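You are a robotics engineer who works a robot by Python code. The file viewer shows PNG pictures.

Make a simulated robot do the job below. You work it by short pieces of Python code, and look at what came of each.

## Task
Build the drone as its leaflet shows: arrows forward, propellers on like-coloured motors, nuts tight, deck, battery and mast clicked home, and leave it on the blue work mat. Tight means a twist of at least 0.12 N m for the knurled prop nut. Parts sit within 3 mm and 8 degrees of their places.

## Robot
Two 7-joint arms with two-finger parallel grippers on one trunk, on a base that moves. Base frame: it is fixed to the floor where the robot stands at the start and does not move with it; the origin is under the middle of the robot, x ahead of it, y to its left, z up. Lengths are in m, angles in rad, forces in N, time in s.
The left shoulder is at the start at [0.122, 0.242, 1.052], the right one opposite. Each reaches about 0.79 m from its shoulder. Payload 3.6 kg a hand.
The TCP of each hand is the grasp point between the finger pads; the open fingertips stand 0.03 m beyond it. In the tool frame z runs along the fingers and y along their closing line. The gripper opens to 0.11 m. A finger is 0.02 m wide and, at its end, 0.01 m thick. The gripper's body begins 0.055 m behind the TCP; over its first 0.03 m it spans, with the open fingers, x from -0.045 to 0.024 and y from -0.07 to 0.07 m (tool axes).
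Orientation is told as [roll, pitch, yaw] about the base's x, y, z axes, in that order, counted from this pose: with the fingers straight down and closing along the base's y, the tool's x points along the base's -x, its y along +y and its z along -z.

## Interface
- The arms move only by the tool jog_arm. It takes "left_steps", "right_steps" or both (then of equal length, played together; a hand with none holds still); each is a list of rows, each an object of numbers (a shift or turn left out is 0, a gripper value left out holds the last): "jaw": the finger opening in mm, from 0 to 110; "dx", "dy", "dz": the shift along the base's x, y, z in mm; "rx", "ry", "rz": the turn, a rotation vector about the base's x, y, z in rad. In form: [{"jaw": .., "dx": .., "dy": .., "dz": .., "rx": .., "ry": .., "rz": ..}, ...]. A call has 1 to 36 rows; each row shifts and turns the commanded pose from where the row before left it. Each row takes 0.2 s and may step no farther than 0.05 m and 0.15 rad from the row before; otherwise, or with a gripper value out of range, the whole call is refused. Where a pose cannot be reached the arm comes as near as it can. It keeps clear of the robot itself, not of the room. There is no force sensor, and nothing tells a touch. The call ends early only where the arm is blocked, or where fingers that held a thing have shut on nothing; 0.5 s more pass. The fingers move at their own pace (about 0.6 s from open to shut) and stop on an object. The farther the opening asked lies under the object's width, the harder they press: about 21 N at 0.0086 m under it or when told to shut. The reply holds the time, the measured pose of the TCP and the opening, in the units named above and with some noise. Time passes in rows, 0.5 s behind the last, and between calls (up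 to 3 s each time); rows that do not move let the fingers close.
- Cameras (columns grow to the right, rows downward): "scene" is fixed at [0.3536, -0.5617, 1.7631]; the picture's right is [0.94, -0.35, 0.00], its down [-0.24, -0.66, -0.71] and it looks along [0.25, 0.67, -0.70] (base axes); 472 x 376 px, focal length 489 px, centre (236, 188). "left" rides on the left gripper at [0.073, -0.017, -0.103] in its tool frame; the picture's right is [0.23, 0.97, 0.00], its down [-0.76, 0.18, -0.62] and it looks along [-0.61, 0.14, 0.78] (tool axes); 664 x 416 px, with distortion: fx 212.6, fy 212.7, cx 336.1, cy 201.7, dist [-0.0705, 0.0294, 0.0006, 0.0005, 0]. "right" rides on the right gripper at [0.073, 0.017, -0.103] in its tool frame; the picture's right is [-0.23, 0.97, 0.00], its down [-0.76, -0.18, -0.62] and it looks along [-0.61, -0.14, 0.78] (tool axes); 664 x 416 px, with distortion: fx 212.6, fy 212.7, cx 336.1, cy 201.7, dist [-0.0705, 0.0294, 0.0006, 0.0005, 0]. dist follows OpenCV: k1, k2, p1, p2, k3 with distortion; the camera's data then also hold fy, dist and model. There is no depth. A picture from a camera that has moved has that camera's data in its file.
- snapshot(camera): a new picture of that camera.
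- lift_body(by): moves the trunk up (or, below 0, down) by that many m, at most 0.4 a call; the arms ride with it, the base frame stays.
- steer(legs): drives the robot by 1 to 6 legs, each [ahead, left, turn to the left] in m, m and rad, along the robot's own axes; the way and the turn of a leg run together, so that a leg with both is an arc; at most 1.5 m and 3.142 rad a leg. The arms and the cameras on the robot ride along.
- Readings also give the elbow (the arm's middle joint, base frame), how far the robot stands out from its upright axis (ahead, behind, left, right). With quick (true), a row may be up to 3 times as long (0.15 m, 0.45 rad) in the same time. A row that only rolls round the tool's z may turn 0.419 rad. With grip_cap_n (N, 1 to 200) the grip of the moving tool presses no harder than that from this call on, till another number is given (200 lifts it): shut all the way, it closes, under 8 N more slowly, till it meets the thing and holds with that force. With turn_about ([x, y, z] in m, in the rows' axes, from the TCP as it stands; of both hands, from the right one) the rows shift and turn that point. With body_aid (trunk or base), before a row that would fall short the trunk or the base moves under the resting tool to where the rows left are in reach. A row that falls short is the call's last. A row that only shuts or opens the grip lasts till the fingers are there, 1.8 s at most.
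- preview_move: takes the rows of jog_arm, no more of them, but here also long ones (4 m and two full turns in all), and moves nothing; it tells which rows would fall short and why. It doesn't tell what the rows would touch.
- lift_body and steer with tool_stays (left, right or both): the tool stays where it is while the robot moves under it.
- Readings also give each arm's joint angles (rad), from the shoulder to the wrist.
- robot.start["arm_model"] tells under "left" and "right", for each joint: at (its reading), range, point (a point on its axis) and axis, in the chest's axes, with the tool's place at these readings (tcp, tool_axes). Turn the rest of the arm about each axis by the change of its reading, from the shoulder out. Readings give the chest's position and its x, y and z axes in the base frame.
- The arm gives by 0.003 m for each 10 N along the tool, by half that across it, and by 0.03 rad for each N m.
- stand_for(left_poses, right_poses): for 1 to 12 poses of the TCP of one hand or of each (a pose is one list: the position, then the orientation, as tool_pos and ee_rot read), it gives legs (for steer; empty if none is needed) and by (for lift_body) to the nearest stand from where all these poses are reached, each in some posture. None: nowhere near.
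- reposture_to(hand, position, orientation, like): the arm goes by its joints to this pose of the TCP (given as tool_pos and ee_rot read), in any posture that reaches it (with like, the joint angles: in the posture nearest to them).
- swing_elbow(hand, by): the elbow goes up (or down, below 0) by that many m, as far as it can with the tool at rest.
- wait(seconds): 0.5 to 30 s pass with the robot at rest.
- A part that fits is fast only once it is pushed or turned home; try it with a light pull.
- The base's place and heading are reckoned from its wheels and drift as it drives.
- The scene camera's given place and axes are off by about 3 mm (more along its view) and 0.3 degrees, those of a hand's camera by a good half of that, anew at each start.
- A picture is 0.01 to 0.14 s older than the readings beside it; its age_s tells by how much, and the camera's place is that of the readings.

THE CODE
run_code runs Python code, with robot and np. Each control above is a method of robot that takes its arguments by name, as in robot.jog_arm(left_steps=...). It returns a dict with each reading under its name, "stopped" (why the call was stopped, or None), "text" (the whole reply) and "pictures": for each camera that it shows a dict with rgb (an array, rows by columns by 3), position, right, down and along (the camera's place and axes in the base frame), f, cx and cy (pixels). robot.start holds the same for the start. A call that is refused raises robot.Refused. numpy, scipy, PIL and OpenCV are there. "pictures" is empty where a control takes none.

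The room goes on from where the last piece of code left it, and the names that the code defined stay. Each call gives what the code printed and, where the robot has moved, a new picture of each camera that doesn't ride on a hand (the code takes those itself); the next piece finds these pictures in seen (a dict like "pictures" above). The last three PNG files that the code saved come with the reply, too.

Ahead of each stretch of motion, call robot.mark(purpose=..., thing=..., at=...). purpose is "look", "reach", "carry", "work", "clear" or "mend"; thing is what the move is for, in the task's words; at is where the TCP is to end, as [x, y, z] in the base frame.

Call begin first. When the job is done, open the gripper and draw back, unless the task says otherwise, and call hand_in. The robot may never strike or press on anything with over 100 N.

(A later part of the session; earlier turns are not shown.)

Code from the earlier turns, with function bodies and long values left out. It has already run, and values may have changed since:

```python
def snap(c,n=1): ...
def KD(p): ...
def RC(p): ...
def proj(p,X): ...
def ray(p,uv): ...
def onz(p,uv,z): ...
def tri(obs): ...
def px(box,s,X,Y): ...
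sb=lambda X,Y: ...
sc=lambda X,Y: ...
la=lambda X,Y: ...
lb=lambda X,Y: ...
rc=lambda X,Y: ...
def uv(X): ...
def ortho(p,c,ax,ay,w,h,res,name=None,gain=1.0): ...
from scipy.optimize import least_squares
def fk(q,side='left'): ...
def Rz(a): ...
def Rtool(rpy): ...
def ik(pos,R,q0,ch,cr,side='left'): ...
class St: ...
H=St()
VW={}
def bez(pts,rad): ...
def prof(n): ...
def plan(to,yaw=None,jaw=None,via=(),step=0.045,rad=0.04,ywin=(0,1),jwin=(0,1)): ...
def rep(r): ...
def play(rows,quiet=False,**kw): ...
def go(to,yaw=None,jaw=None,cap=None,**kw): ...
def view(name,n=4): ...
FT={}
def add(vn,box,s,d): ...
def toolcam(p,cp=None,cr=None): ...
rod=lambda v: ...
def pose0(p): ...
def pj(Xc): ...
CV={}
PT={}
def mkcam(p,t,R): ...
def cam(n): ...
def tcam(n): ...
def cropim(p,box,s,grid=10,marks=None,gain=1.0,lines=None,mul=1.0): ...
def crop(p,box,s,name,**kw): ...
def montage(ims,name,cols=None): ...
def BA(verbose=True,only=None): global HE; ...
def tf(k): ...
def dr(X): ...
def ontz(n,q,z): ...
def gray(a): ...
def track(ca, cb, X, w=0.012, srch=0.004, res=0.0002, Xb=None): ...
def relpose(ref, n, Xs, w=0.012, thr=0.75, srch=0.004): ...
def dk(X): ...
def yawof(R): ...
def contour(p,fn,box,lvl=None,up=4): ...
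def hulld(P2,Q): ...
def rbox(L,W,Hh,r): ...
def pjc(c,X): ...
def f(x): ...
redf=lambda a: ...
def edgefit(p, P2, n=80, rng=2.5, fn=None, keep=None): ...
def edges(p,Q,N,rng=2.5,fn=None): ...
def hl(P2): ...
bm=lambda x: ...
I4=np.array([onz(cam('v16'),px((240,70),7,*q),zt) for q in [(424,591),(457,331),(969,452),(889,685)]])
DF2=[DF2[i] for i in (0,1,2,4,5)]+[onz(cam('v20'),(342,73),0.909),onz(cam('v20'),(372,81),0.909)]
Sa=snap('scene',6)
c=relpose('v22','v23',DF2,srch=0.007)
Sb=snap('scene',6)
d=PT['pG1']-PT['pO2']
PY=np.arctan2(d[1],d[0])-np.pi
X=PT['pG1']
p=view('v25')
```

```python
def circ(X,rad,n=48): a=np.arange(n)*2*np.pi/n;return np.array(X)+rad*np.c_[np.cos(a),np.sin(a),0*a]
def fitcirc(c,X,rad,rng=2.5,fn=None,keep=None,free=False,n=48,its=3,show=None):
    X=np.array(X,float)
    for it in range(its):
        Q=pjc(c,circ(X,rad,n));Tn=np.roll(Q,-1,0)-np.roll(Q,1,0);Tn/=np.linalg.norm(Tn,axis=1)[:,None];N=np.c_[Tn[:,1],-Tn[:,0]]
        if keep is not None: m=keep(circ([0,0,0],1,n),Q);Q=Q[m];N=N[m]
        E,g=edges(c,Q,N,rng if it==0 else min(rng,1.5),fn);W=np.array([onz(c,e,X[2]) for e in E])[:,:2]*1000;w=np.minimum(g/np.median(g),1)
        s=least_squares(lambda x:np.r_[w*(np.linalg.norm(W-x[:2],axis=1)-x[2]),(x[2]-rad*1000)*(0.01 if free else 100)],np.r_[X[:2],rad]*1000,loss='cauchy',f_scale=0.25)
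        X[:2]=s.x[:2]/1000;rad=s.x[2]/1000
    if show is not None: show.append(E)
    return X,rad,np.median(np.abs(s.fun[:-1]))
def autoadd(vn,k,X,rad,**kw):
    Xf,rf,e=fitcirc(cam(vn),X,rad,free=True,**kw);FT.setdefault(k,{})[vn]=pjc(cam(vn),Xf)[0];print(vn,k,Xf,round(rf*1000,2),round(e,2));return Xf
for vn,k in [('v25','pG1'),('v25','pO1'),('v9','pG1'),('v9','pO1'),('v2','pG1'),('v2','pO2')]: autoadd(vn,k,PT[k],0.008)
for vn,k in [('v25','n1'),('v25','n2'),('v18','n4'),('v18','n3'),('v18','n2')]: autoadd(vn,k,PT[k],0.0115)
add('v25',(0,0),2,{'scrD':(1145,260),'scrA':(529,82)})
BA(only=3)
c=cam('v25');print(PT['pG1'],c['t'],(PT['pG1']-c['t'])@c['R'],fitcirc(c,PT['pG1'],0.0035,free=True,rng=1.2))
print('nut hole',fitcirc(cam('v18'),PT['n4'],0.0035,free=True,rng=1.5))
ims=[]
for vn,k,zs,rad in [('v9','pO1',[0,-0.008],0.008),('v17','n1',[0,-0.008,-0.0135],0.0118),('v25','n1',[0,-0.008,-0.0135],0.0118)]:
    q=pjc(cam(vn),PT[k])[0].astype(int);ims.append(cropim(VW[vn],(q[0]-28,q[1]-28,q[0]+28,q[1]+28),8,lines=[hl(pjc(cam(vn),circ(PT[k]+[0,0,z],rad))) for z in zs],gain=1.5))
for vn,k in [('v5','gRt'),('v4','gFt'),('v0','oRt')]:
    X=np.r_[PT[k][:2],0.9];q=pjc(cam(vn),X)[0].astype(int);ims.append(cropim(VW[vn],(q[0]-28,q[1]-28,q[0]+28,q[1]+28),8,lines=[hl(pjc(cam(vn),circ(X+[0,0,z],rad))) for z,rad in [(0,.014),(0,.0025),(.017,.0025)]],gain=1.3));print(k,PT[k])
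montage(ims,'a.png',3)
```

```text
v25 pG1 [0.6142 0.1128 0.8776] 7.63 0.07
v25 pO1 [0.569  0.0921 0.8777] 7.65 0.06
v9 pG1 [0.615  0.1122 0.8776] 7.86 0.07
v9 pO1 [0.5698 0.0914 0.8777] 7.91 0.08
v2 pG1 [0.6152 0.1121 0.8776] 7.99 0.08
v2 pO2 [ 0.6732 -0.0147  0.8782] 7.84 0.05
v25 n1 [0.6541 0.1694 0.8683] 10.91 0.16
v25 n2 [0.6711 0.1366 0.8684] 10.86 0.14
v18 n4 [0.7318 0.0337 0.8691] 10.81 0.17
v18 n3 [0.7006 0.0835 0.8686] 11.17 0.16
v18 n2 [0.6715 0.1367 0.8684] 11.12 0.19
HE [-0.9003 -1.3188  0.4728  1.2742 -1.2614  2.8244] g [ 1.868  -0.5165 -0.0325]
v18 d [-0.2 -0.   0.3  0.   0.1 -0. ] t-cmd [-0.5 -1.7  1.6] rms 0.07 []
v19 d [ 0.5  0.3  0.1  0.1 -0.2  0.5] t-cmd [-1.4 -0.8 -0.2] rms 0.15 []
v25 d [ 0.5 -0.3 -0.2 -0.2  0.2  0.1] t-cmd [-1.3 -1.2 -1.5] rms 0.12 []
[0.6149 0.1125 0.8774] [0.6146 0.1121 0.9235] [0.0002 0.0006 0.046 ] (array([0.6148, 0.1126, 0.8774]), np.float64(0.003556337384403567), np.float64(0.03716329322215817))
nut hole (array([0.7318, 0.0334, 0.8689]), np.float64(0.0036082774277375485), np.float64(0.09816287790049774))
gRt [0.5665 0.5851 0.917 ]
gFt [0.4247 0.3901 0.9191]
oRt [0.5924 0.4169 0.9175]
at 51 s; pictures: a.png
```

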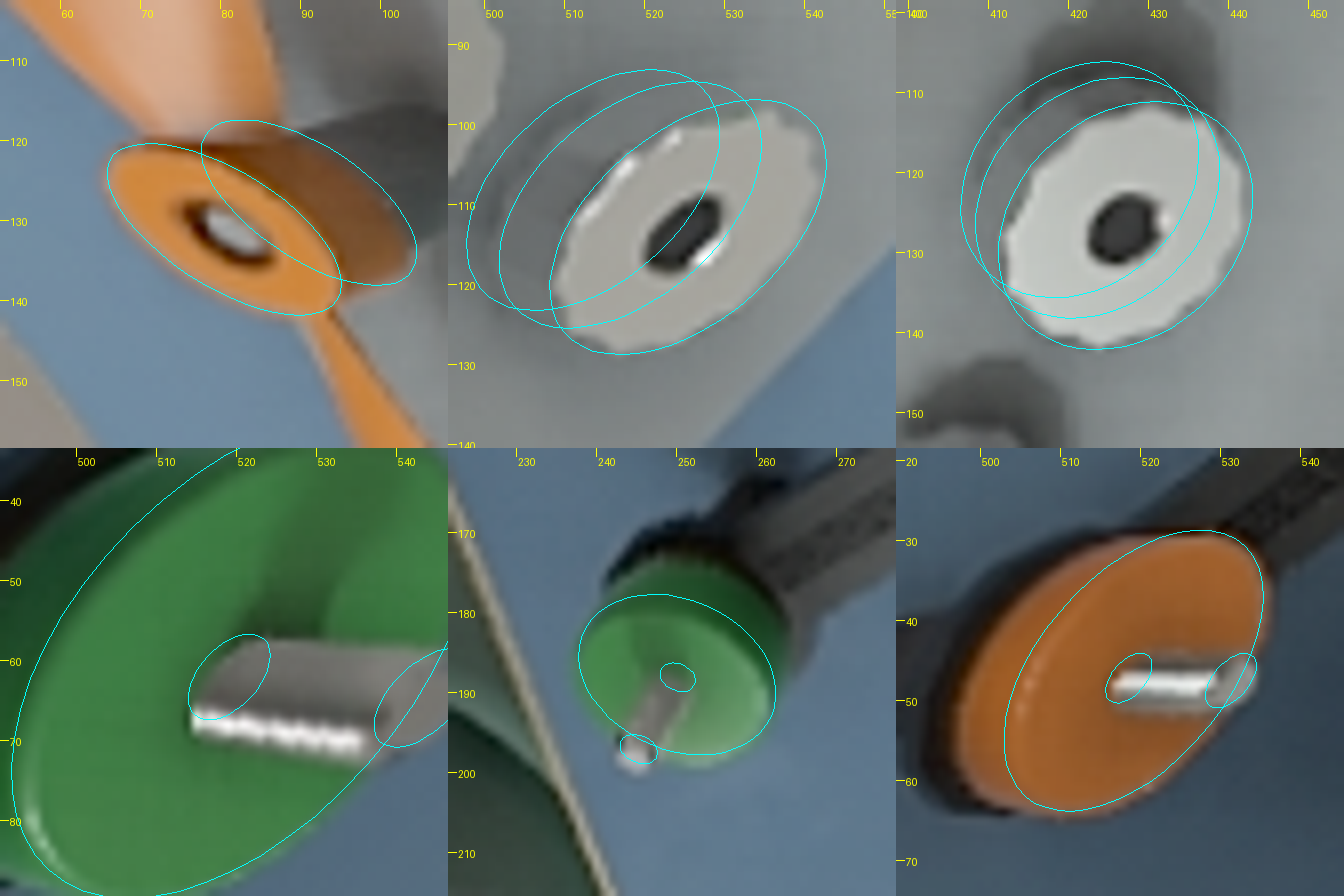

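```python
r=play(plan(np.array([H.p[0]+0.0001,H.p[1]+0.0003,0.8998]),jaw=25,step=0.018)+[dict(jaw=0)],grip_cap_n=14)
p=view('v26');c=relpose('v25','v26',[PT[k] for k in ['n1','n2','pO1','scrD']],w=0.016);CV['v26']=c
X,rad,e=fitcirc(c,PT['pG1'],0.0078,free=True);hub=(X-c['t'])@c['R'];print(hub,rad,e)
crop(p,(280,100,410,210),8,'c.png',lines=[hl(pjc(c,circ(X,rad)))],gain=1.3)
```

```text
t 52.1 stop None cmd [0.6159 0.1136 0.8998] -1.143 err mm [-2.1 -0.8  0. ] rot [-0.002, 0.002, -1.142] w 0.0156 q [1.869, 0.864, -2.037, 2.18, 1.857, -1.454, 0.597]
v26 vis t [0.6145 0.112  0.8996] t-cmd [-1.5 -1.6 -0.2] vis-read [ 0.6 -0.6 -0.4  0.  -0.   0.8] score [0.98, 0.99, 0.98, 0.94] rms 0.04000000000000001
[0.0006 0.     0.0221] 0.007622030024367948 0.11211077864437069
at 52 s; pictures: scene, c.png
```

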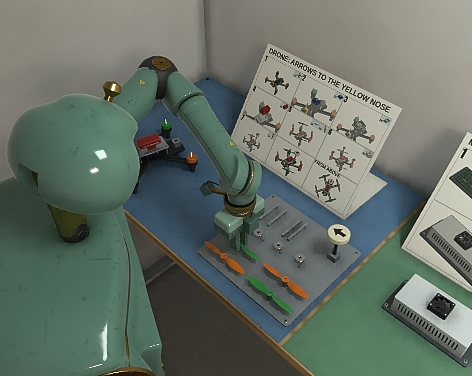

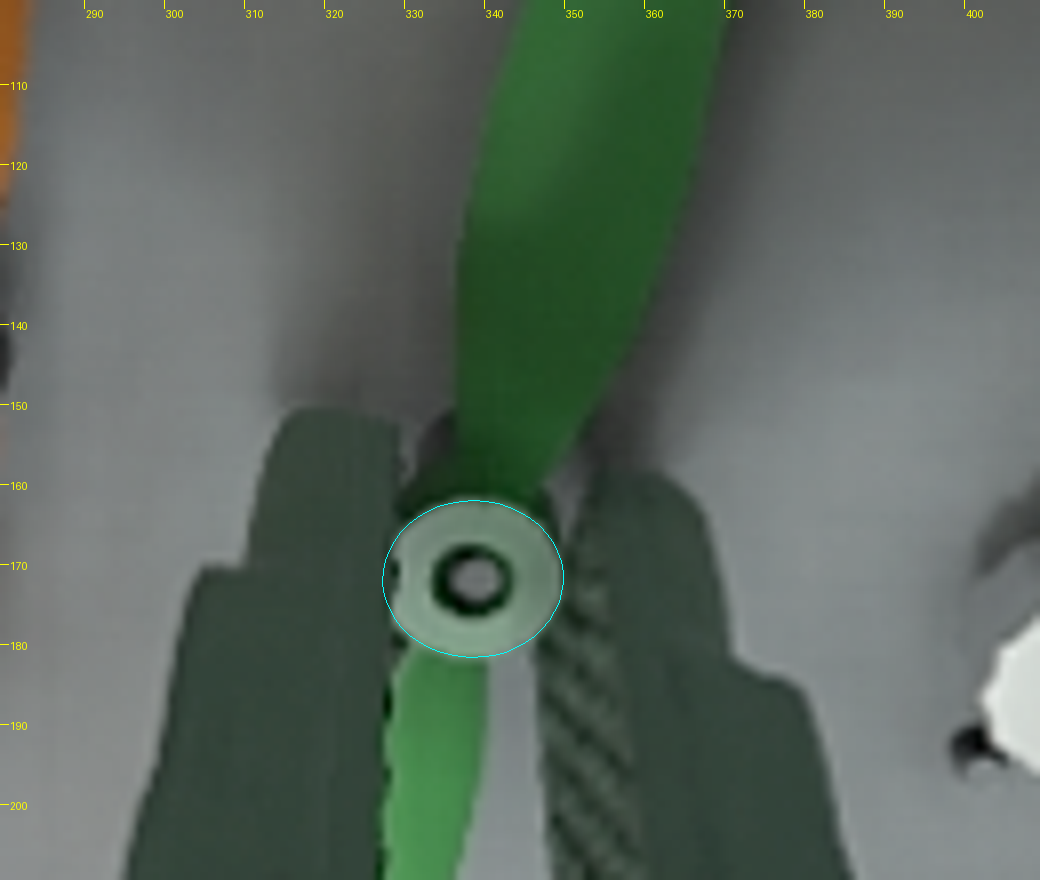

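```python
c=cam('v24');MO={'gR':(1,1),'oF':(-1,1),'gF':(-1,-1),'oR':(1,-1)};ZB=0.901;ZT=0.917
DP=np.array([0.4943,0.4888,0.161])
def dw(x,y,z,dp=None): dp=DP if dp is None else dp;return Rz(dp[2])@np.array([x,y,0])+[dp[0],dp[1],z]
def mot(k,z=ZB,dp=None): return dw(MO[k][0]*0.08485,MO[k][1]*0.08485,z,dp)
for k in ['oF','oR']: print(k,mot(k),fitcirc(c,mot(k),0.0137,free=True))
print(onz(c,px((0,0),2,644.5,387),0.9003),dw(0.078,0,0.9),onz(c,px((0,0),2,944,119),ZT),onz(c,px((0,0),2,491,387),ZT))
X=mot('gR');robot.mark(purpose='carry',thing='green propeller',at=[X[0],X[1],0.931])
tg=np.array([X[0]+0.0012,X[1]+0.001,0.962])
r=go(tg,yaw=DP[2]-np.pi/4,via=[[H.p[0],H.p[1],0.99],[tg[0],tg[1],1.005]],ywin=(0.12,0.85),rad=0.05)
p=view('v27');crop(p,(0,0,664,416),2,'a.png',grid=50,gain=1.3);c=cam('v27');crop(p,(280,100,410,210),9,'c.png',lines=[hl(pjc(c,circ(X,.0137)))],gain=1.4)
```

```text
oF [0.3969 0.559  0.901 ] (array([0.3978, 0.5605, 0.901 ]), np.float64(0.013930075281096872), np.float64(0.09317974040749277))
oR [0.5917 0.4186 0.901 ] (array([0.5949, 0.4189, 0.901 ]), np.float64(0.013753915722466556), np.float64(0.11249199348551352))
[0.5729 0.502  0.9003] [0.5713 0.5013 0.9   ] [0.3977 0.5606 0.917 ] [0.5939 0.4187 0.917 ]
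t 55.6 stop None cmd [0.5657 0.5872 0.962 ] -0.624 err mm [-2.8 -0.6  1.1] rot [-0.002, 0.003, -0.625] w 0.0152 q [2.215, 1.656, -2.065, 1.297, 2.138, -1.887, -0.368]
at 56 s; pictures: scene, a.png, c.png
```

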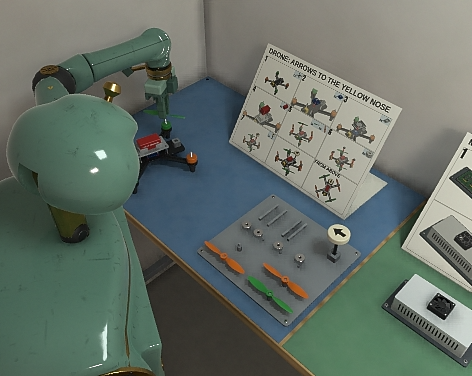

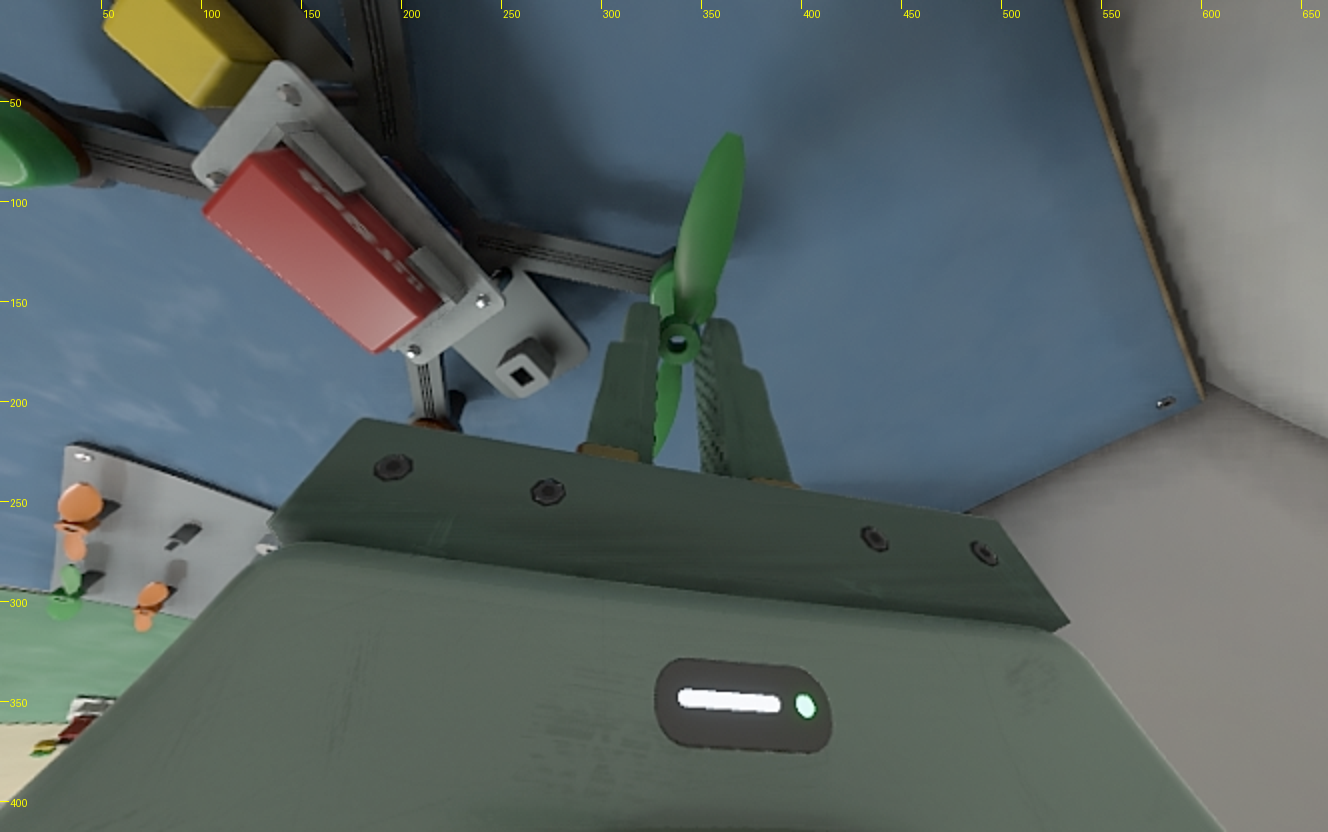

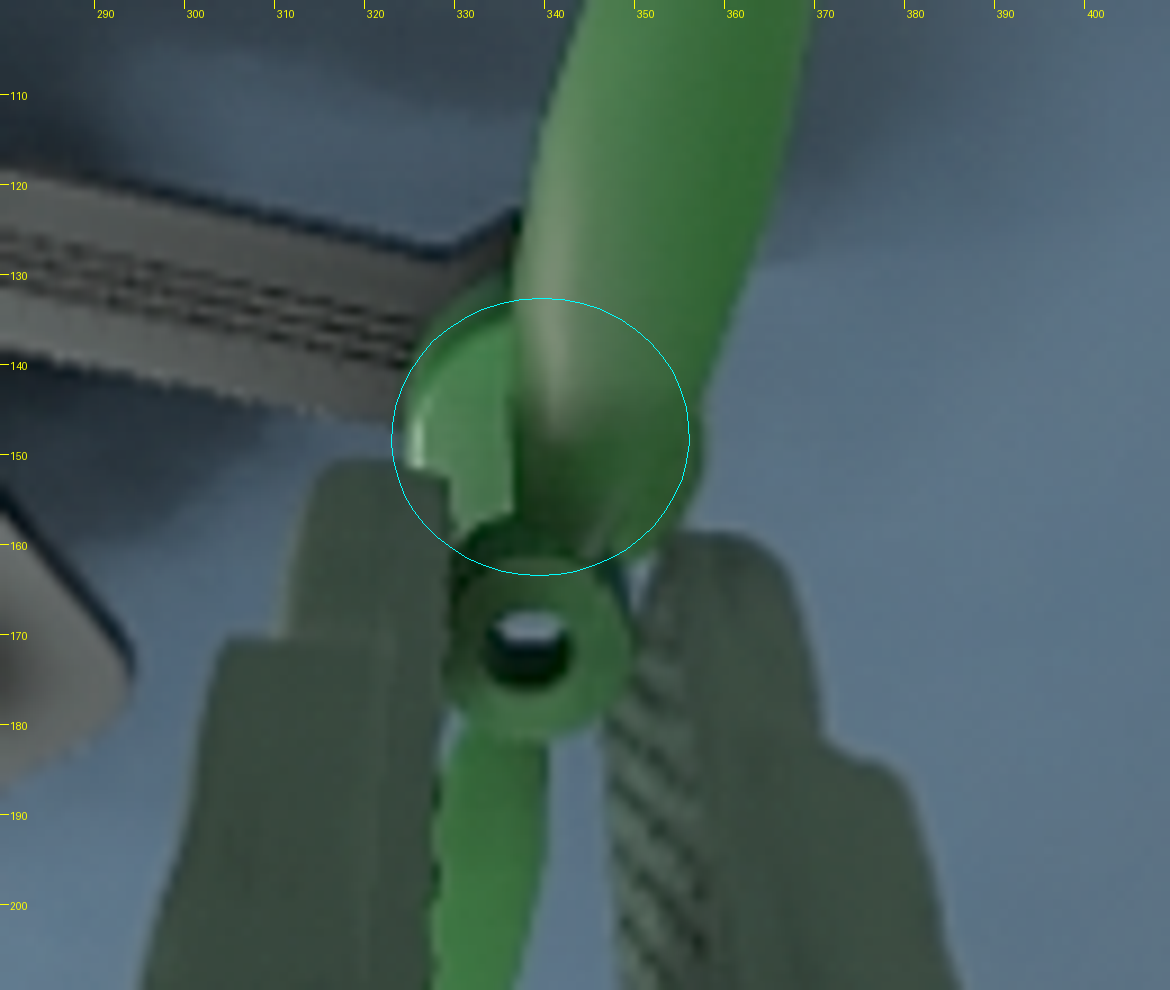

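```python
MP=dict(m=84.85,zb=901.,rb=14.,hb=10.,s=78.,zs=900.3,hs=4.,dl=45.,dwid=27.5,zd=912.3,dt=3.,nx=-63.,nl=19.,nw=23.,nz=908.5,nb=885.,bx=0.,by=0.,bz=938.,bl=58.3,bw=30.)
def cyl(X,rad,h,rr=0.0,n=36):
    L=[circ(np.array(X)-[0,0,h],rad,n)]+[circ(np.array(X)-[0,0,rr*(1-np.sin(a))],rad-rr*(1-np.cos(a)),n) for a in ((0,.5,1.,1.57) if rr else (0,))];return np.vstack(L)
def rplate(a,b,rad,z0,z1): return np.vstack([circ([i*(a-rad),j*(b-rad),z],rad,16) for i in(-1,1) for j in(-1,1) for z in (z0,z1)])
def solid(n,P):
    P={k:v/1000 for k,v in P.items()}
    if n in MO: return cyl([MO[n][0]*P['m'],MO[n][1]*P['m'],P['zb']],P['rb'],P['hb'],0.001)
    if n=='hole': return np.array([[P['s']+i*P['hs'],j*P['hs'],P['zs']] for i in(-1,1) for j in(-1,1)])
    if n=='deck': return rplate(P['dl'],P['dwid'],0.005,P['zd']-P['dt'],P['zd'])
    if n=='nose': return rbox(P['nl'],P['nw'],P['nz']-P['nb'],0.002)[::2]+[P['nx'],0,(P['nz']+P['nb'])/2]
    if n=='bat': return rbox(P['bl'],P['bw'],0.026,0.0017)[::2]+[P['bx'],P['by'],P['bz']-0.013]
def boxv(x0,x1,y0,y1,z0,z1): return np.array([[x,y,z] for x in(x0,x1) for y in(y0,y1) for z in(z0,z1)])
BODY=[np.array([(133,262),(180,207),(498,258),(537,312),(400,416),(200,416)],float),np.array([(-10,416),(135,272),(540,315),(620,416)],float)]
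def bladev(ang,X): 
    out=[]
    for sg in (1,-1):
        t=np.linspace(0,2*np.pi,16);e=np.c_[sg*(0.035+0.031*np.cos(t)),0.009*np.sin(t),0*t];out.append(np.vstack([e+[0,0,0.001],e+[0,0,-0.009]])@Rz(ang).T+X)
    return out
def occl(p,held):
    tc=mkcam(p,np.zeros(3),np.eye(3));w=p['w']/2;O=list(BODY)
    for sg in(1,-1): O+=[pjc(tc,boxv(-.011,.011,sg*w,sg*(w+.012),-.01,.031)),pjc(tc,boxv(-.015,.015,sg*w,sg*(w+.018),-.056,.008))]
    if held=='prop': O+=[pjc(tc,b) for b in bladev(0,np.array([0,0,0.03]))]+[pjc(tc,cyl([0,0,.031],.009,.01))]
    if held=='nut': O+=[pjc(tc,cyl([0,0,.035],.0125,.017))]
    if held=='fc': O+=[pjc(tc,boxv(-.02,.02,-.02,.02,.02,.036))]
    if held=='deck': O+=[pjc(tc,boxv(-.028,.028,-.046,.046,.018,.036))]
    if held=='bat': O+=[pjc(tc,boxv(-.03,.03,-.016,.016,.016,.044))]
    if isinstance(held,list): O+=[pjc(tc,h) for h in held]
    return O
def toW(X,dp): return X@Rz(dp[2]).T+[dp[0],dp[1],dp[3] if len(dp)>3 else 0]
def infront(c,X): 
    Xc=(X-c['position'])@np.array([c['right'],c['down'],c['along']]).T;return (Xc[:,2]>0.02).all() and (np.hypot(Xc[:,0],Xc[:,1])/Xc[:,2]).max()<2.3
def getedges(c,dp,names,held,rng,extra=()):
    O=occl(c,held)+[pjc(c,e) for e in extra if infront(c,e)];out={}
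    S={n:toW(solid(n,MP),dp) for n in names};S={n:pjc(c,X) for n,X in S.items() if infront(c,X)}
    crad=pjc(c,toW(boxv(-.0335,.0335,-.019,.019,.912,.925),dp));lens=pjc(c,toW(boxv(-.085,-.07,-.008,.008,.889,.907),dp))
    for n,P2 in S.items():
        OO=list(O)
        if n!='bat' and 'bat' in S: OO.append(S['bat'])
        if n not in('bat','deck') and 'deck' in S: OO.append(S['deck'])
        if n!='bat' and 'deck' in names: OO.append(crad)
        if n=='nose': OO.append(lens)
        if n in MO: OO.append(pjc(c,toW(cyl([MO[n][0]*.085,MO[n][1]*.085,.918],.003,.017),dp)))
        def keep(Q,N):
            m=(Q[:,0]>4)&(Q[:,0]<659)&(Q[:,1]>4)&(Q[:,1]<411)
            for o in OO: m&=hulld(o,Q)>1.8
            if n=='bat': m&=hulld(pjc(c,toW(boxv(-.03,.03,-.016,.016,.931,.939),dp)),Q)<0.3
            return m
        try: E,g=edgefit(c,P2,n=24 if n=='hole' else (90 if n=='deck' else 44),rng=rng,keep=keep)
        except Exception as e: continue
        if (g>10).sum()>2: out[n]=E[g>10]
    return out
def fitdrone(vn,names,held,dp0=None,extra=(),show=None,box=(0,0,664,300),s=2,quiet=False,c=None):
    c=mkcam(VW[vn],*pose0(VW[vn])) if c is None else c;dp=np.r_[(DP if dp0 is None else dp0)[:3],0];SS={n:solid(n,MP) for n in names}
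    for rng in (4,2.5,1.5):
        E=getedges(c,dp,names,held,rng,extra)
        sol=least_squares(lambda x:np.r_[np.concatenate([hulld(pjc(c,toW(SS[n],x/1000)),Q) for n,Q in E.items()]),[x[3]*0.25]*9],dp*1000,loss='cauchy',f_scale=0.4 if rng<3 else 1.0);dp=sol.x/1000
    if not quiet: print(vn,'drone',sol.x.round(1),'med',np.median(np.abs(sol.fun)).round(2),{n:len(q) for n,q in E.items()})
    if show: crop(c,box,s,show,marks=np.vstack(list(E.values())),lines=[hl(pjc(c,toW(SS[n],dp))) for n in E],gain=1.3,grid=50)
    return dp,E,c
N0=list(MO)+['hole','nose'];N1=N0+['deck'];N2=N1+['bat']
VS={'L0':(N0,None,[.4943,.4871,.157]),'v0':(['oR','hole'],None,[.4954,.4876,.157]),'v4':(N0,'fc',[.4954,.4876,.157]),'v5':(N0,'fc',[.4954,.4876,.157]),'v8':(N0,None,[.4954,.4876,.157]),'v16':(N1,None,DP),'v19':(N1,'bat',DP),'v20':(N1,'bat',DP),'v24':(N2,None,[.4955,.4895,.16]),'v27':(N2,'prop',[.495,.4895,.16])}
for rnd in range(2):
    FR={v:fitdrone(v,*a,quiet=rnd==0) for v,a in VS.items()};keys=list(MP);m0=np.array([MP[k] for k in keys])
    def f(x):
        P=dict(zip(keys,x[:len(keys)]));SS={n:solid(n,P) for n in N2};d=x[len(keys):].reshape(-1,4);res=[(x[:len(keys)]-m0)*0.1,np.repeat(d[:,3]*0.25,9)]
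        for i,(v,(dp,E,c)) in enumerate(FR.items()): res+=[hulld(pjc(c,toW(SS[n],d[i]/1000)),Q) for n,Q in E.items()]
        return np.concatenate(res)
    sol=least_squares(f,np.r_[m0,np.concatenate([a[0]*1000 for a in FR.values()])],loss='cauchy',f_scale=0.4,max_nfev=12)
    MP=dict(zip(keys,sol.x[:len(keys)]));print({k:round(float(v),2) for k,v in MP.items()},np.median(np.abs(sol.fun)))
print(sol.x[len(keys):].reshape(-1,4).round(1))
dp,E,c=fitdrone('v27',*VS['v27'],show='a.png',box=(0,0,420,230),s=3)
```

```text
Traceback (most recent call last):
  File "code52", line 64, in <module>
    FR={v:fitdrone(v,*a,quiet=rnd==0) for v,a in VS.items()};keys=list(MP);m0=np.array([MP[k] for k in keys])
          ~~~~~~~~^^^^^^^^^^^^^^^^^^^
  File "code52", line 56, in fitdrone
    E=getedges(c,dp,names,held,rng,extra)
  File "code52", line 34, in getedges
    O=occl(c,held)+[pjc(c,e) for e in extra if infront(c,e)];out={}
      ~~~~^^^^^^^^
  File "code52", line 21, in occl
    tc=mkcam(p,np.zeros(3),np.eye(3));w=p['w']/2;O=list(BODY)
                                        ~^^^^^
KeyError: 'w'
at 56 s; pictures: none, as the robot has not moved
```

```python
VW['L0']['w']=0.11
for rnd in range(2):
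    FR={v:fitdrone(v,*a,quiet=rnd==0) for v,a in VS.items()};keys=list(MP);m0=np.array([MP[k] for k in keys])
    def f(x):
        P=dict(zip(keys,x[:len(keys)]));SS={n:solid(n,P) for n in N2};d=x[len(keys):].reshape(-1,4);res=[(x[:len(keys)]-m0)*0.1,np.repeat(d[:,3]*0.25,9)]
        for i,(v,(dp,E,c)) in enumerate(FR.items()): res+=[hulld(pjc(c,toW(SS[n],d[i]/1000)),Q) for n,Q in E.items()]
        return np.concatenate(res)
    sol=least_squares(f,np.r_[m0,np.concatenate([a[0]*1000 for a in FR.values()])],loss='cauchy',f_scale=0.4,max_nfev=15)
    MP=dict(zip(keys,sol.x[:len(keys)]));print({k:round(float(v),2) for k,v in MP.items()},np.median(np.abs(sol.fun)))
print(sol.x[len(keys):].reshape(-1,4).round(1))
dp,E,c=fitdrone('v24',*VS['v24'],show='b.png',box=(200,0,520,230),s=4)
dp,E,c=fitdrone('v27',*VS['v27'],show='a.png',box=(0,0,420,230),s=3)
```

```text
{'m': 84.45, 'zb': 903.51, 'rb': 13.85, 'hb': 11.82, 's': 77.6, 'zs': 901.72, 'hs': 4.26, 'dl': 45.66, 'dwid': 27.97, 'zd': 912.51, 'dt': 2.38, 'nx': -63.07, 'nl': 18.68, 'nw': 23.85, 'nz': 908.08, 'nb': 885.67, 'bx': 0.05, 'by': 0.3, 'bz': 937.75, 'bl': 58.85, 'bw': 29.88} 0.12198281139185951
L0 drone [494.6 487.9 160.   -0.4] med 0.11 {'gR': 19, 'oF': 39, 'gF': 44, 'oR': 38, 'nose': 31}
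v0 drone [496.7 486.2 158.   -0.4] med 0.11 {'oR': 40, 'hole': 24}
v4 drone [495.4 487.1 157.3   0.3] med 0.14 {'gR': 42, 'oF': 13, 'gF': 39, 'hole': 24, 'nose': 32}
v5 drone [495.6 487.4 158.3  -0.8] med 0.17 {'gR': 40, 'oF': 3, 'gF': 15, 'hole': 24, 'nose': 31}
v8 drone [494.9 488.3 158.4   0.2] med 0.14 {'gR': 40, 'oF': 11, 'gF': 39, 'hole': 24, 'nose': 32}
v16 drone [494.4 488.6 161.4  -0.3] med 0.15 {'gR': 41, 'oF': 11, 'oR': 21, 'hole': 24, 'nose': 32, 'deck': 86}
v19 drone [494.  488.4 159.8  -0. ] med 0.11 {'oF': 42, 'gF': 13, 'oR': 39, 'nose': 33, 'deck': 48}
v20 drone [494.6 488.3 159.1   0.5] med 0.13 {'oF': 40, 'gF': 9, 'oR': 39, 'hole': 14, 'nose': 34, 'deck': 46}
v24 drone [495.2 489.6 162.    0.7] med 0.15 {'oF': 44, 'gF': 15, 'oR': 27, 'hole': 24, 'nose': 33, 'deck': 69, 'bat': 36}
v27 drone [495.4 490.3 159.2  -0.1] med 0.13 {'gR': 7, 'gF': 13, 'oR': 3, 'hole': 24, 'nose': 21, 'deck': 65, 'bat': 26}
{'m': 84.37, 'zb': 903.68, 'rb': 13.85, 'hb': 11.83, 's': 77.49, 'zs': 901.92, 'hs': 4.25, 'dl': 45.69, 'dwid': 27.95, 'zd': 912.44, 'dt': 2.11, 'nx': -62.99, 'nl': 18.57, 'nw': 23.88, 'nz': 908.15, 'nb': 885.84, 'bx': 0.19, 'by': 0.9, 'bz': 938.38, 'bl': 58.5, 'bw': 28.62} 0.12454014735814667
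[[494.6 487.8 160.   -0.3]
 [496.8 486.1 157.6  -0.5]
 [495.4 487.1 157.3   0.3]
 [495.6 487.4 158.4  -0.8]
 [494.8 488.4 158.4   0.2]
 [494.4 488.7 161.5  -0.2]
 [493.9 488.4 159.9   0. ]
 [494.6 488.3 159.2   0.5]
 [495.2 489.6 162.1   0.7]
 [495.3 490.5 159.5  -0. ]]
v24 drone [495.2 489.6 162.1   0.7] med 0.14 {'oF': 44, 'gF': 15, 'oR': 27, 'hole': 24, 'nose': 33, 'deck': 69, 'bat': 36}
v27 drone [495.3 490.5 159.3  -0. ] med 0.11 {'gR': 7, 'gF': 13, 'oR': 3, 'hole': 24, 'nose': 21, 'deck': 65, 'bat': 26}
at 56 s; pictures: b.png, a.png
```

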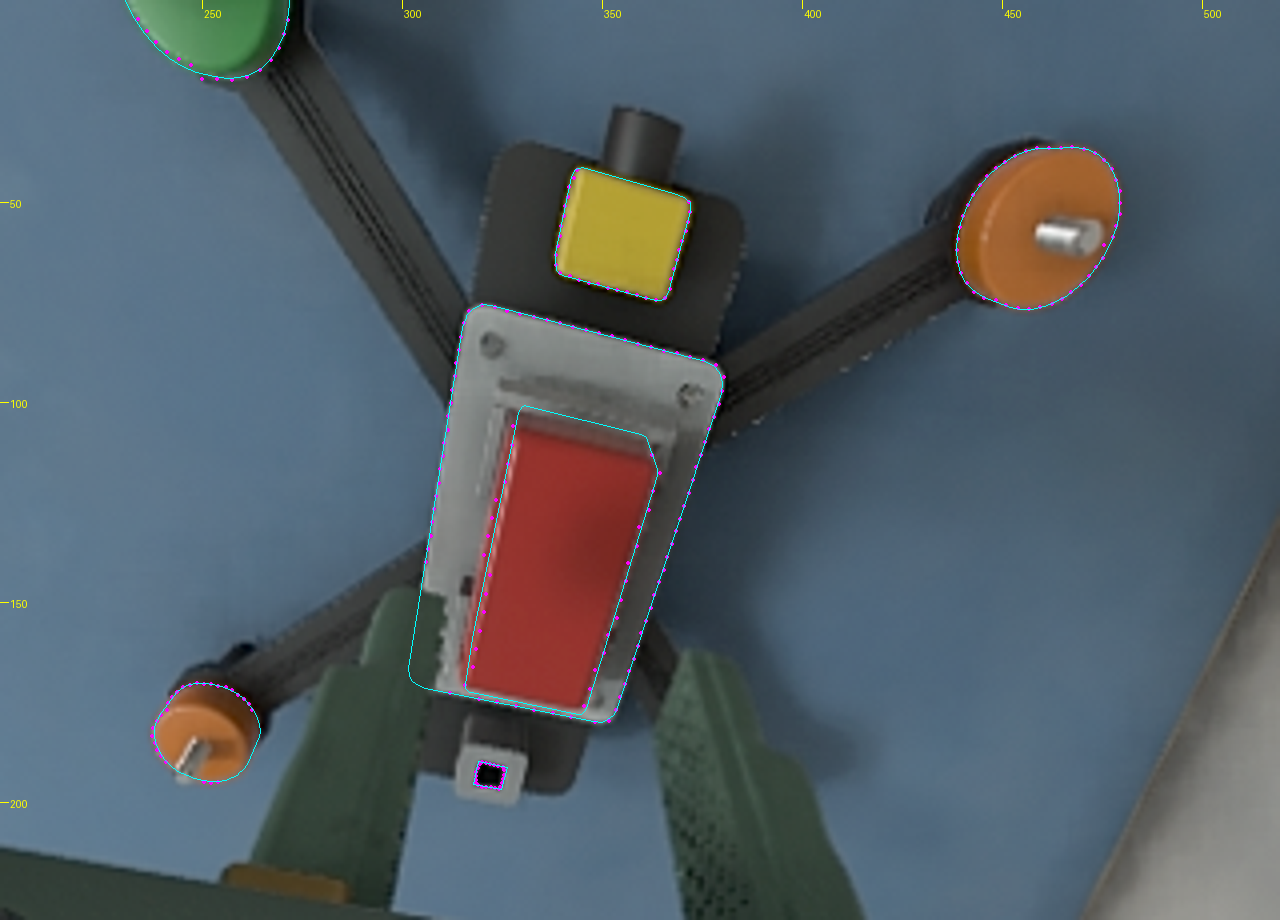

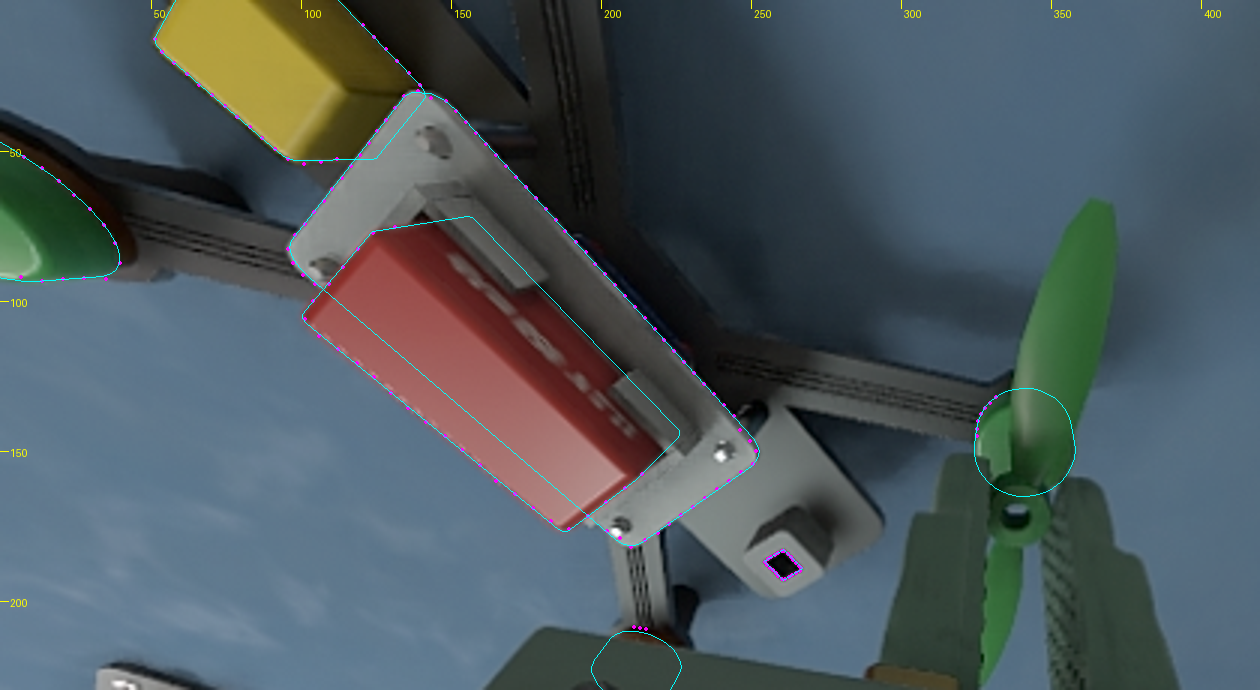

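```python
MP['m']=84.85;keys=list(MP);m0=np.array([MP[k] for k in keys]);wp=np.array([30 if k=='m' else 0.1 for k in keys])
def f(x):
    P=dict(zip(keys,x[:len(keys)]));SS={n:solid(n,P) for n in N2};d=x[len(keys):].reshape(-1,4);res=[(x[:len(keys)]-m0)*wp,np.repeat(d[:,3]*0.25,9)]
    for i,(v,(dp,E,c)) in enumerate(FR.items()): res+=[hulld(pjc(c,toW(SS[n],d[i]/1000)),Q) for n,Q in E.items() if n!='bat']
    return np.concatenate(res)
sol=least_squares(f,np.r_[m0,np.concatenate([a[0]*1000 for a in FR.values()])],loss='soft_l1',f_scale=0.3,max_nfev=30)
MP=dict(zip(keys,sol.x[:len(keys)]));MP.update(by=0.1,bx=0.1,bw=30.3,bz=937.3,bl=58.8);print({k:round(float(v),2) for k,v in MP.items()},np.median(np.abs(sol.fun)))
print(sol.x[len(keys):].reshape(-1,4).round(1))
def inhand(vn,z,rad,x0=(0.0005,0),**kw):
    X,rf,e=fitcirc(tcam(vn),[x0[0],x0[1],z],rad,free=True,**kw);print('in hand',X*1000,round(rf*1000,2),round(e,2));return X
def offs(vn,k,held,ztop,extra=(),show='a.png',names=None):
    global DP
    dp,E,c=fitdrone(vn,names or N2,held,extra=extra,show=show);DP=dp[:3]
    h=inhand(vn,ztop,0.00355,rng=2);T=mot(k,ZT+dp[3]);hb=c['t']+c['R']@np.array([h[0],h[1],0.031])
    print('t-cmd',((c['t']-H.p)*1000).round(1),'shaft tip - part',((T-hb)*1000).round(2));return T-hb
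ZB=MP['zb']/1000
o=offs('v27','gR','prop',0.022)
```

```text
{'m': 84.85, 'zb': 902.62, 'rb': 13.91, 'hb': 11.95, 's': 77.96, 'zs': 900.8, 'hs': 4.27, 'dl': 45.92, 'dwid': 28.1, 'zd': 911.55, 'dt': 2.27, 'nx': -63.34, 'nl': 18.68, 'nw': 24.01, 'nz': 907.12, 'nb': 884.73, 'bx': 0.1, 'by': 0.1, 'bz': 937.3, 'bl': 58.8, 'bw': 30.3} 0.13006843585138406
[[495.  488.6 160.   -0.6]
 [496.1 487.3 157.9  -0.7]
 [495.5 486.8 157.3   0.3]
 [495.7 487.1 158.4  -0.5]
 [495.  488.  158.4   0.3]
 [494.5 488.3 161.5  -0.3]
 [494.3 488.6 159.7   0. ]
 [494.9 488.4 159.    0.6]
 [495.5 489.7 161.9   0.6]
 [495.4 489.8 159.1   0.1]]
v27 drone [495.4 489.8 159.4   0.1] med 0.14 {'gR': 7, 'gF': 13, 'oR': 3, 'hole': 24, 'nose': 21, 'deck': 65, 'bat': 26}
in hand [ 0.6871 -0.339  22.    ] 3.46 0.05
t-cmd [-2.2 -1.9  1.2] shaft tip - part [  3.03   1.69 -15.1 ]
at 56 s; pictures: a.png
```

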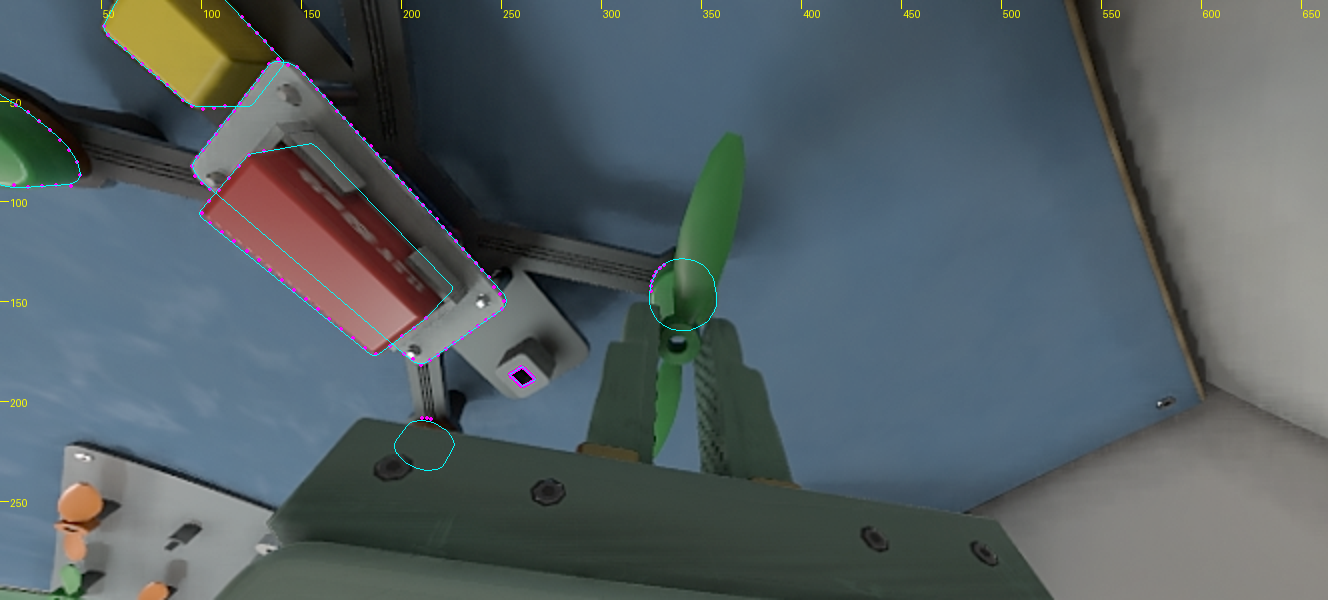

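```python
r=go(H.p+[0.0024,0.0017,-0.0135],step=0.008)
p=view('v28');o=offs('v28','gR','prop',0.022)
def zoomc(vn,k,name='c.png'):
    c=mkcam(VW[vn],*pose0(VW[vn]));box=(305,125,375,200)
    montage([cropim(c,box,9,gain=1.5),cropim(c,box,9,gain=1.5,lines=[hl(pjc(c,circ(mot(k,ZB-.0005),.0139))),hl(pjc(c,circ(mot(k,ZT),.0025)))])],name)
zoomc('v28','gR')
```

```text
t 56.5 stop None cmd [0.5681 0.5889 0.9485] -0.624 err mm [-2.  -2.3 -0.4] rot [-0.004, 0.003, -0.625] w 0.0152 q [2.185, 1.635, -2.098, 1.265, 2.131, -1.806, -0.419]
v28 drone [494.6 488.3 159.7  -0.8] med 0.23 {'gR': 7, 'hole': 24, 'nose': 15, 'deck': 64, 'bat': 26}
in hand [ 0.2207 -0.2173 22.    ] 3.08 0.13
t-cmd [-2.  -2.5 -0.6] shaft tip - part [-0.8  -0.61 -0.65]
at 56 s; pictures: scene, a.png, c.png
```

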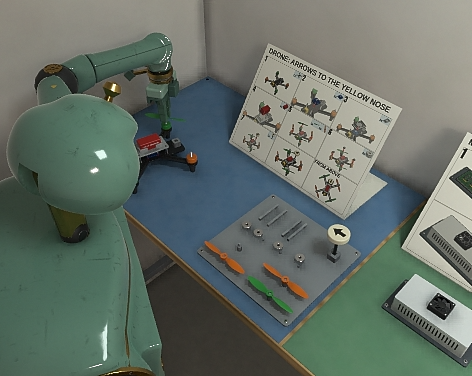

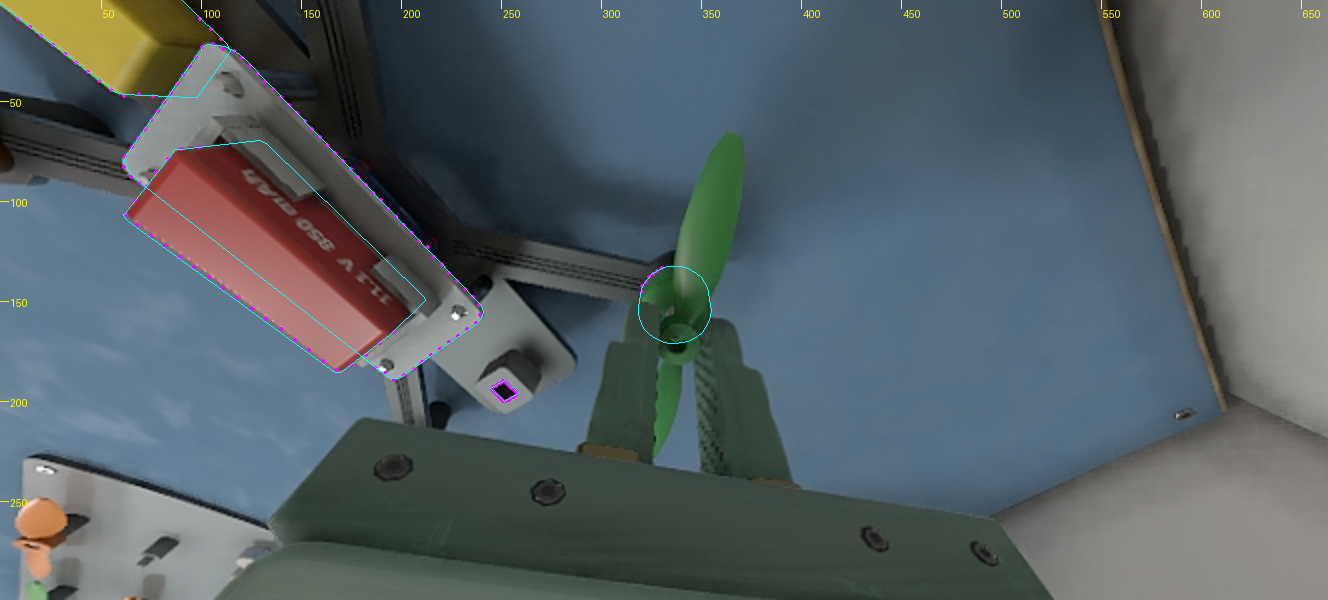

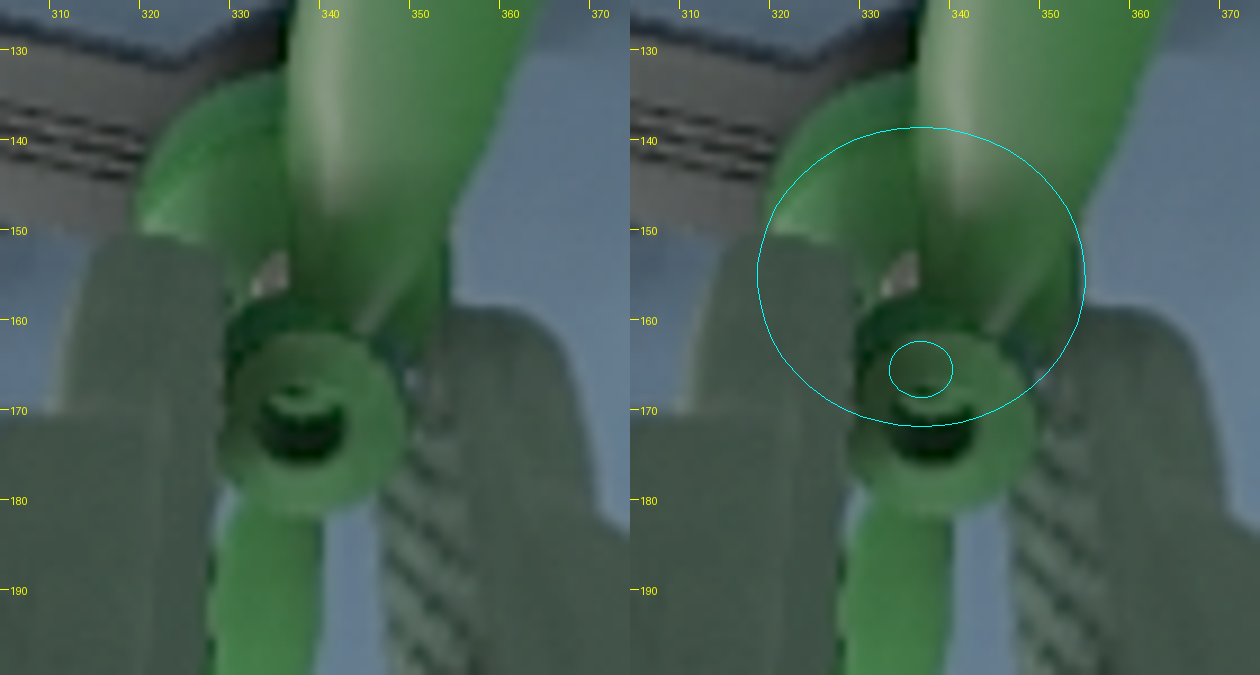

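```python
r=play([dict(dx=-0.5,dy=-0.85,dz=-0.3),dict(dz=-1.7),dict(dz=-3)])
p=view('v29');o=offs('v29','gR','prop',0.022,show=None);zoomc('v29','gR')
```

```text
t 57.3 stop None cmd [0.5676 0.588  0.9435] -0.624 err mm [-1.8 -2.   0.4] rot [-0.004, 0.003, -0.623] w 0.0152 q [2.175, 1.635, -2.107, 1.269, 2.126, -1.785, -0.424]
v29 drone [495.7 488.6 160.9   0.1] med 0.23 {'gR': 6, 'hole': 24, 'nose': 13, 'deck': 64, 'bat': 26}
in hand [ 0.5842 -0.4    22.    ] 3.36 0.1
t-cmd [-0.8 -2.   0.7] shaft tip - part [-0.11  0.02  3.87]
at 57 s; pictures: scene, c.png
```

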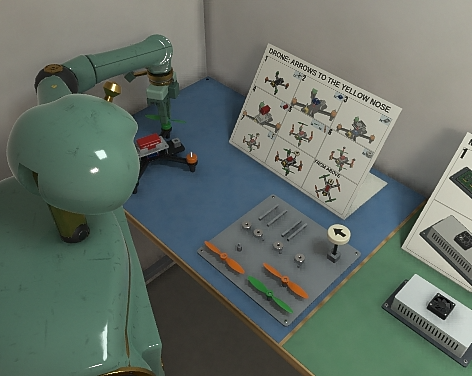

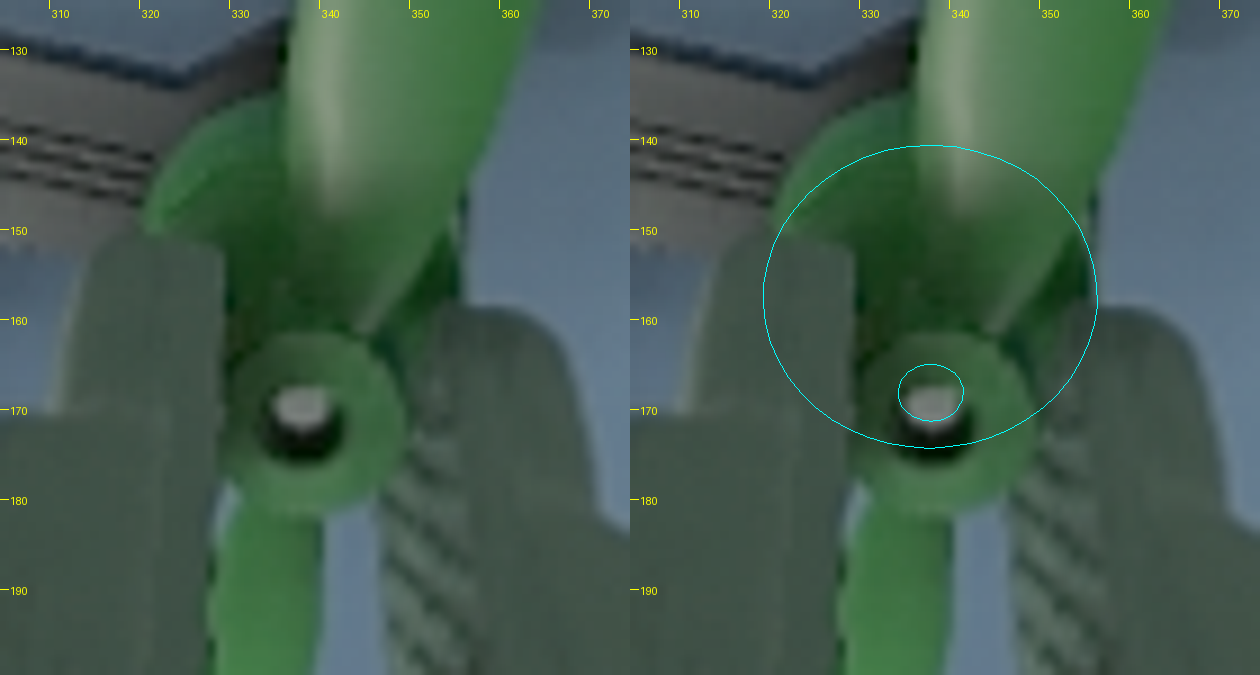

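```python
r=play([dict(dz=-3.5),dict(dz=-5),dict(dz=-3),dict(dz=-1.5)])
p=view('v30');o=offs('v30','gR','prop',0.022,show=None);zoomc('v30','gR')
```

```text
t 58.4 stop None cmd [0.5676 0.588  0.9305] -0.624 err mm [-1.3 -0.4  2. ] rot [-0.002, 0.003, -0.625] w 0.0152 q [2.15, 1.628, -2.126, 1.26, 2.119, -1.728, -0.456]
v30 drone [495.  489.4 158.3  -0.2] med 0.25 {'gR': 3, 'hole': 24, 'nose': 7, 'deck': 63, 'bat': 26}
in hand [ 2.047  -0.5713 22.    ] 2.18 0.14
t-cmd [-1.6 -1.3  2.5] shaft tip - part [ 1.53 -0.9  14.75]
at 58 s; pictures: scene, c.png
```

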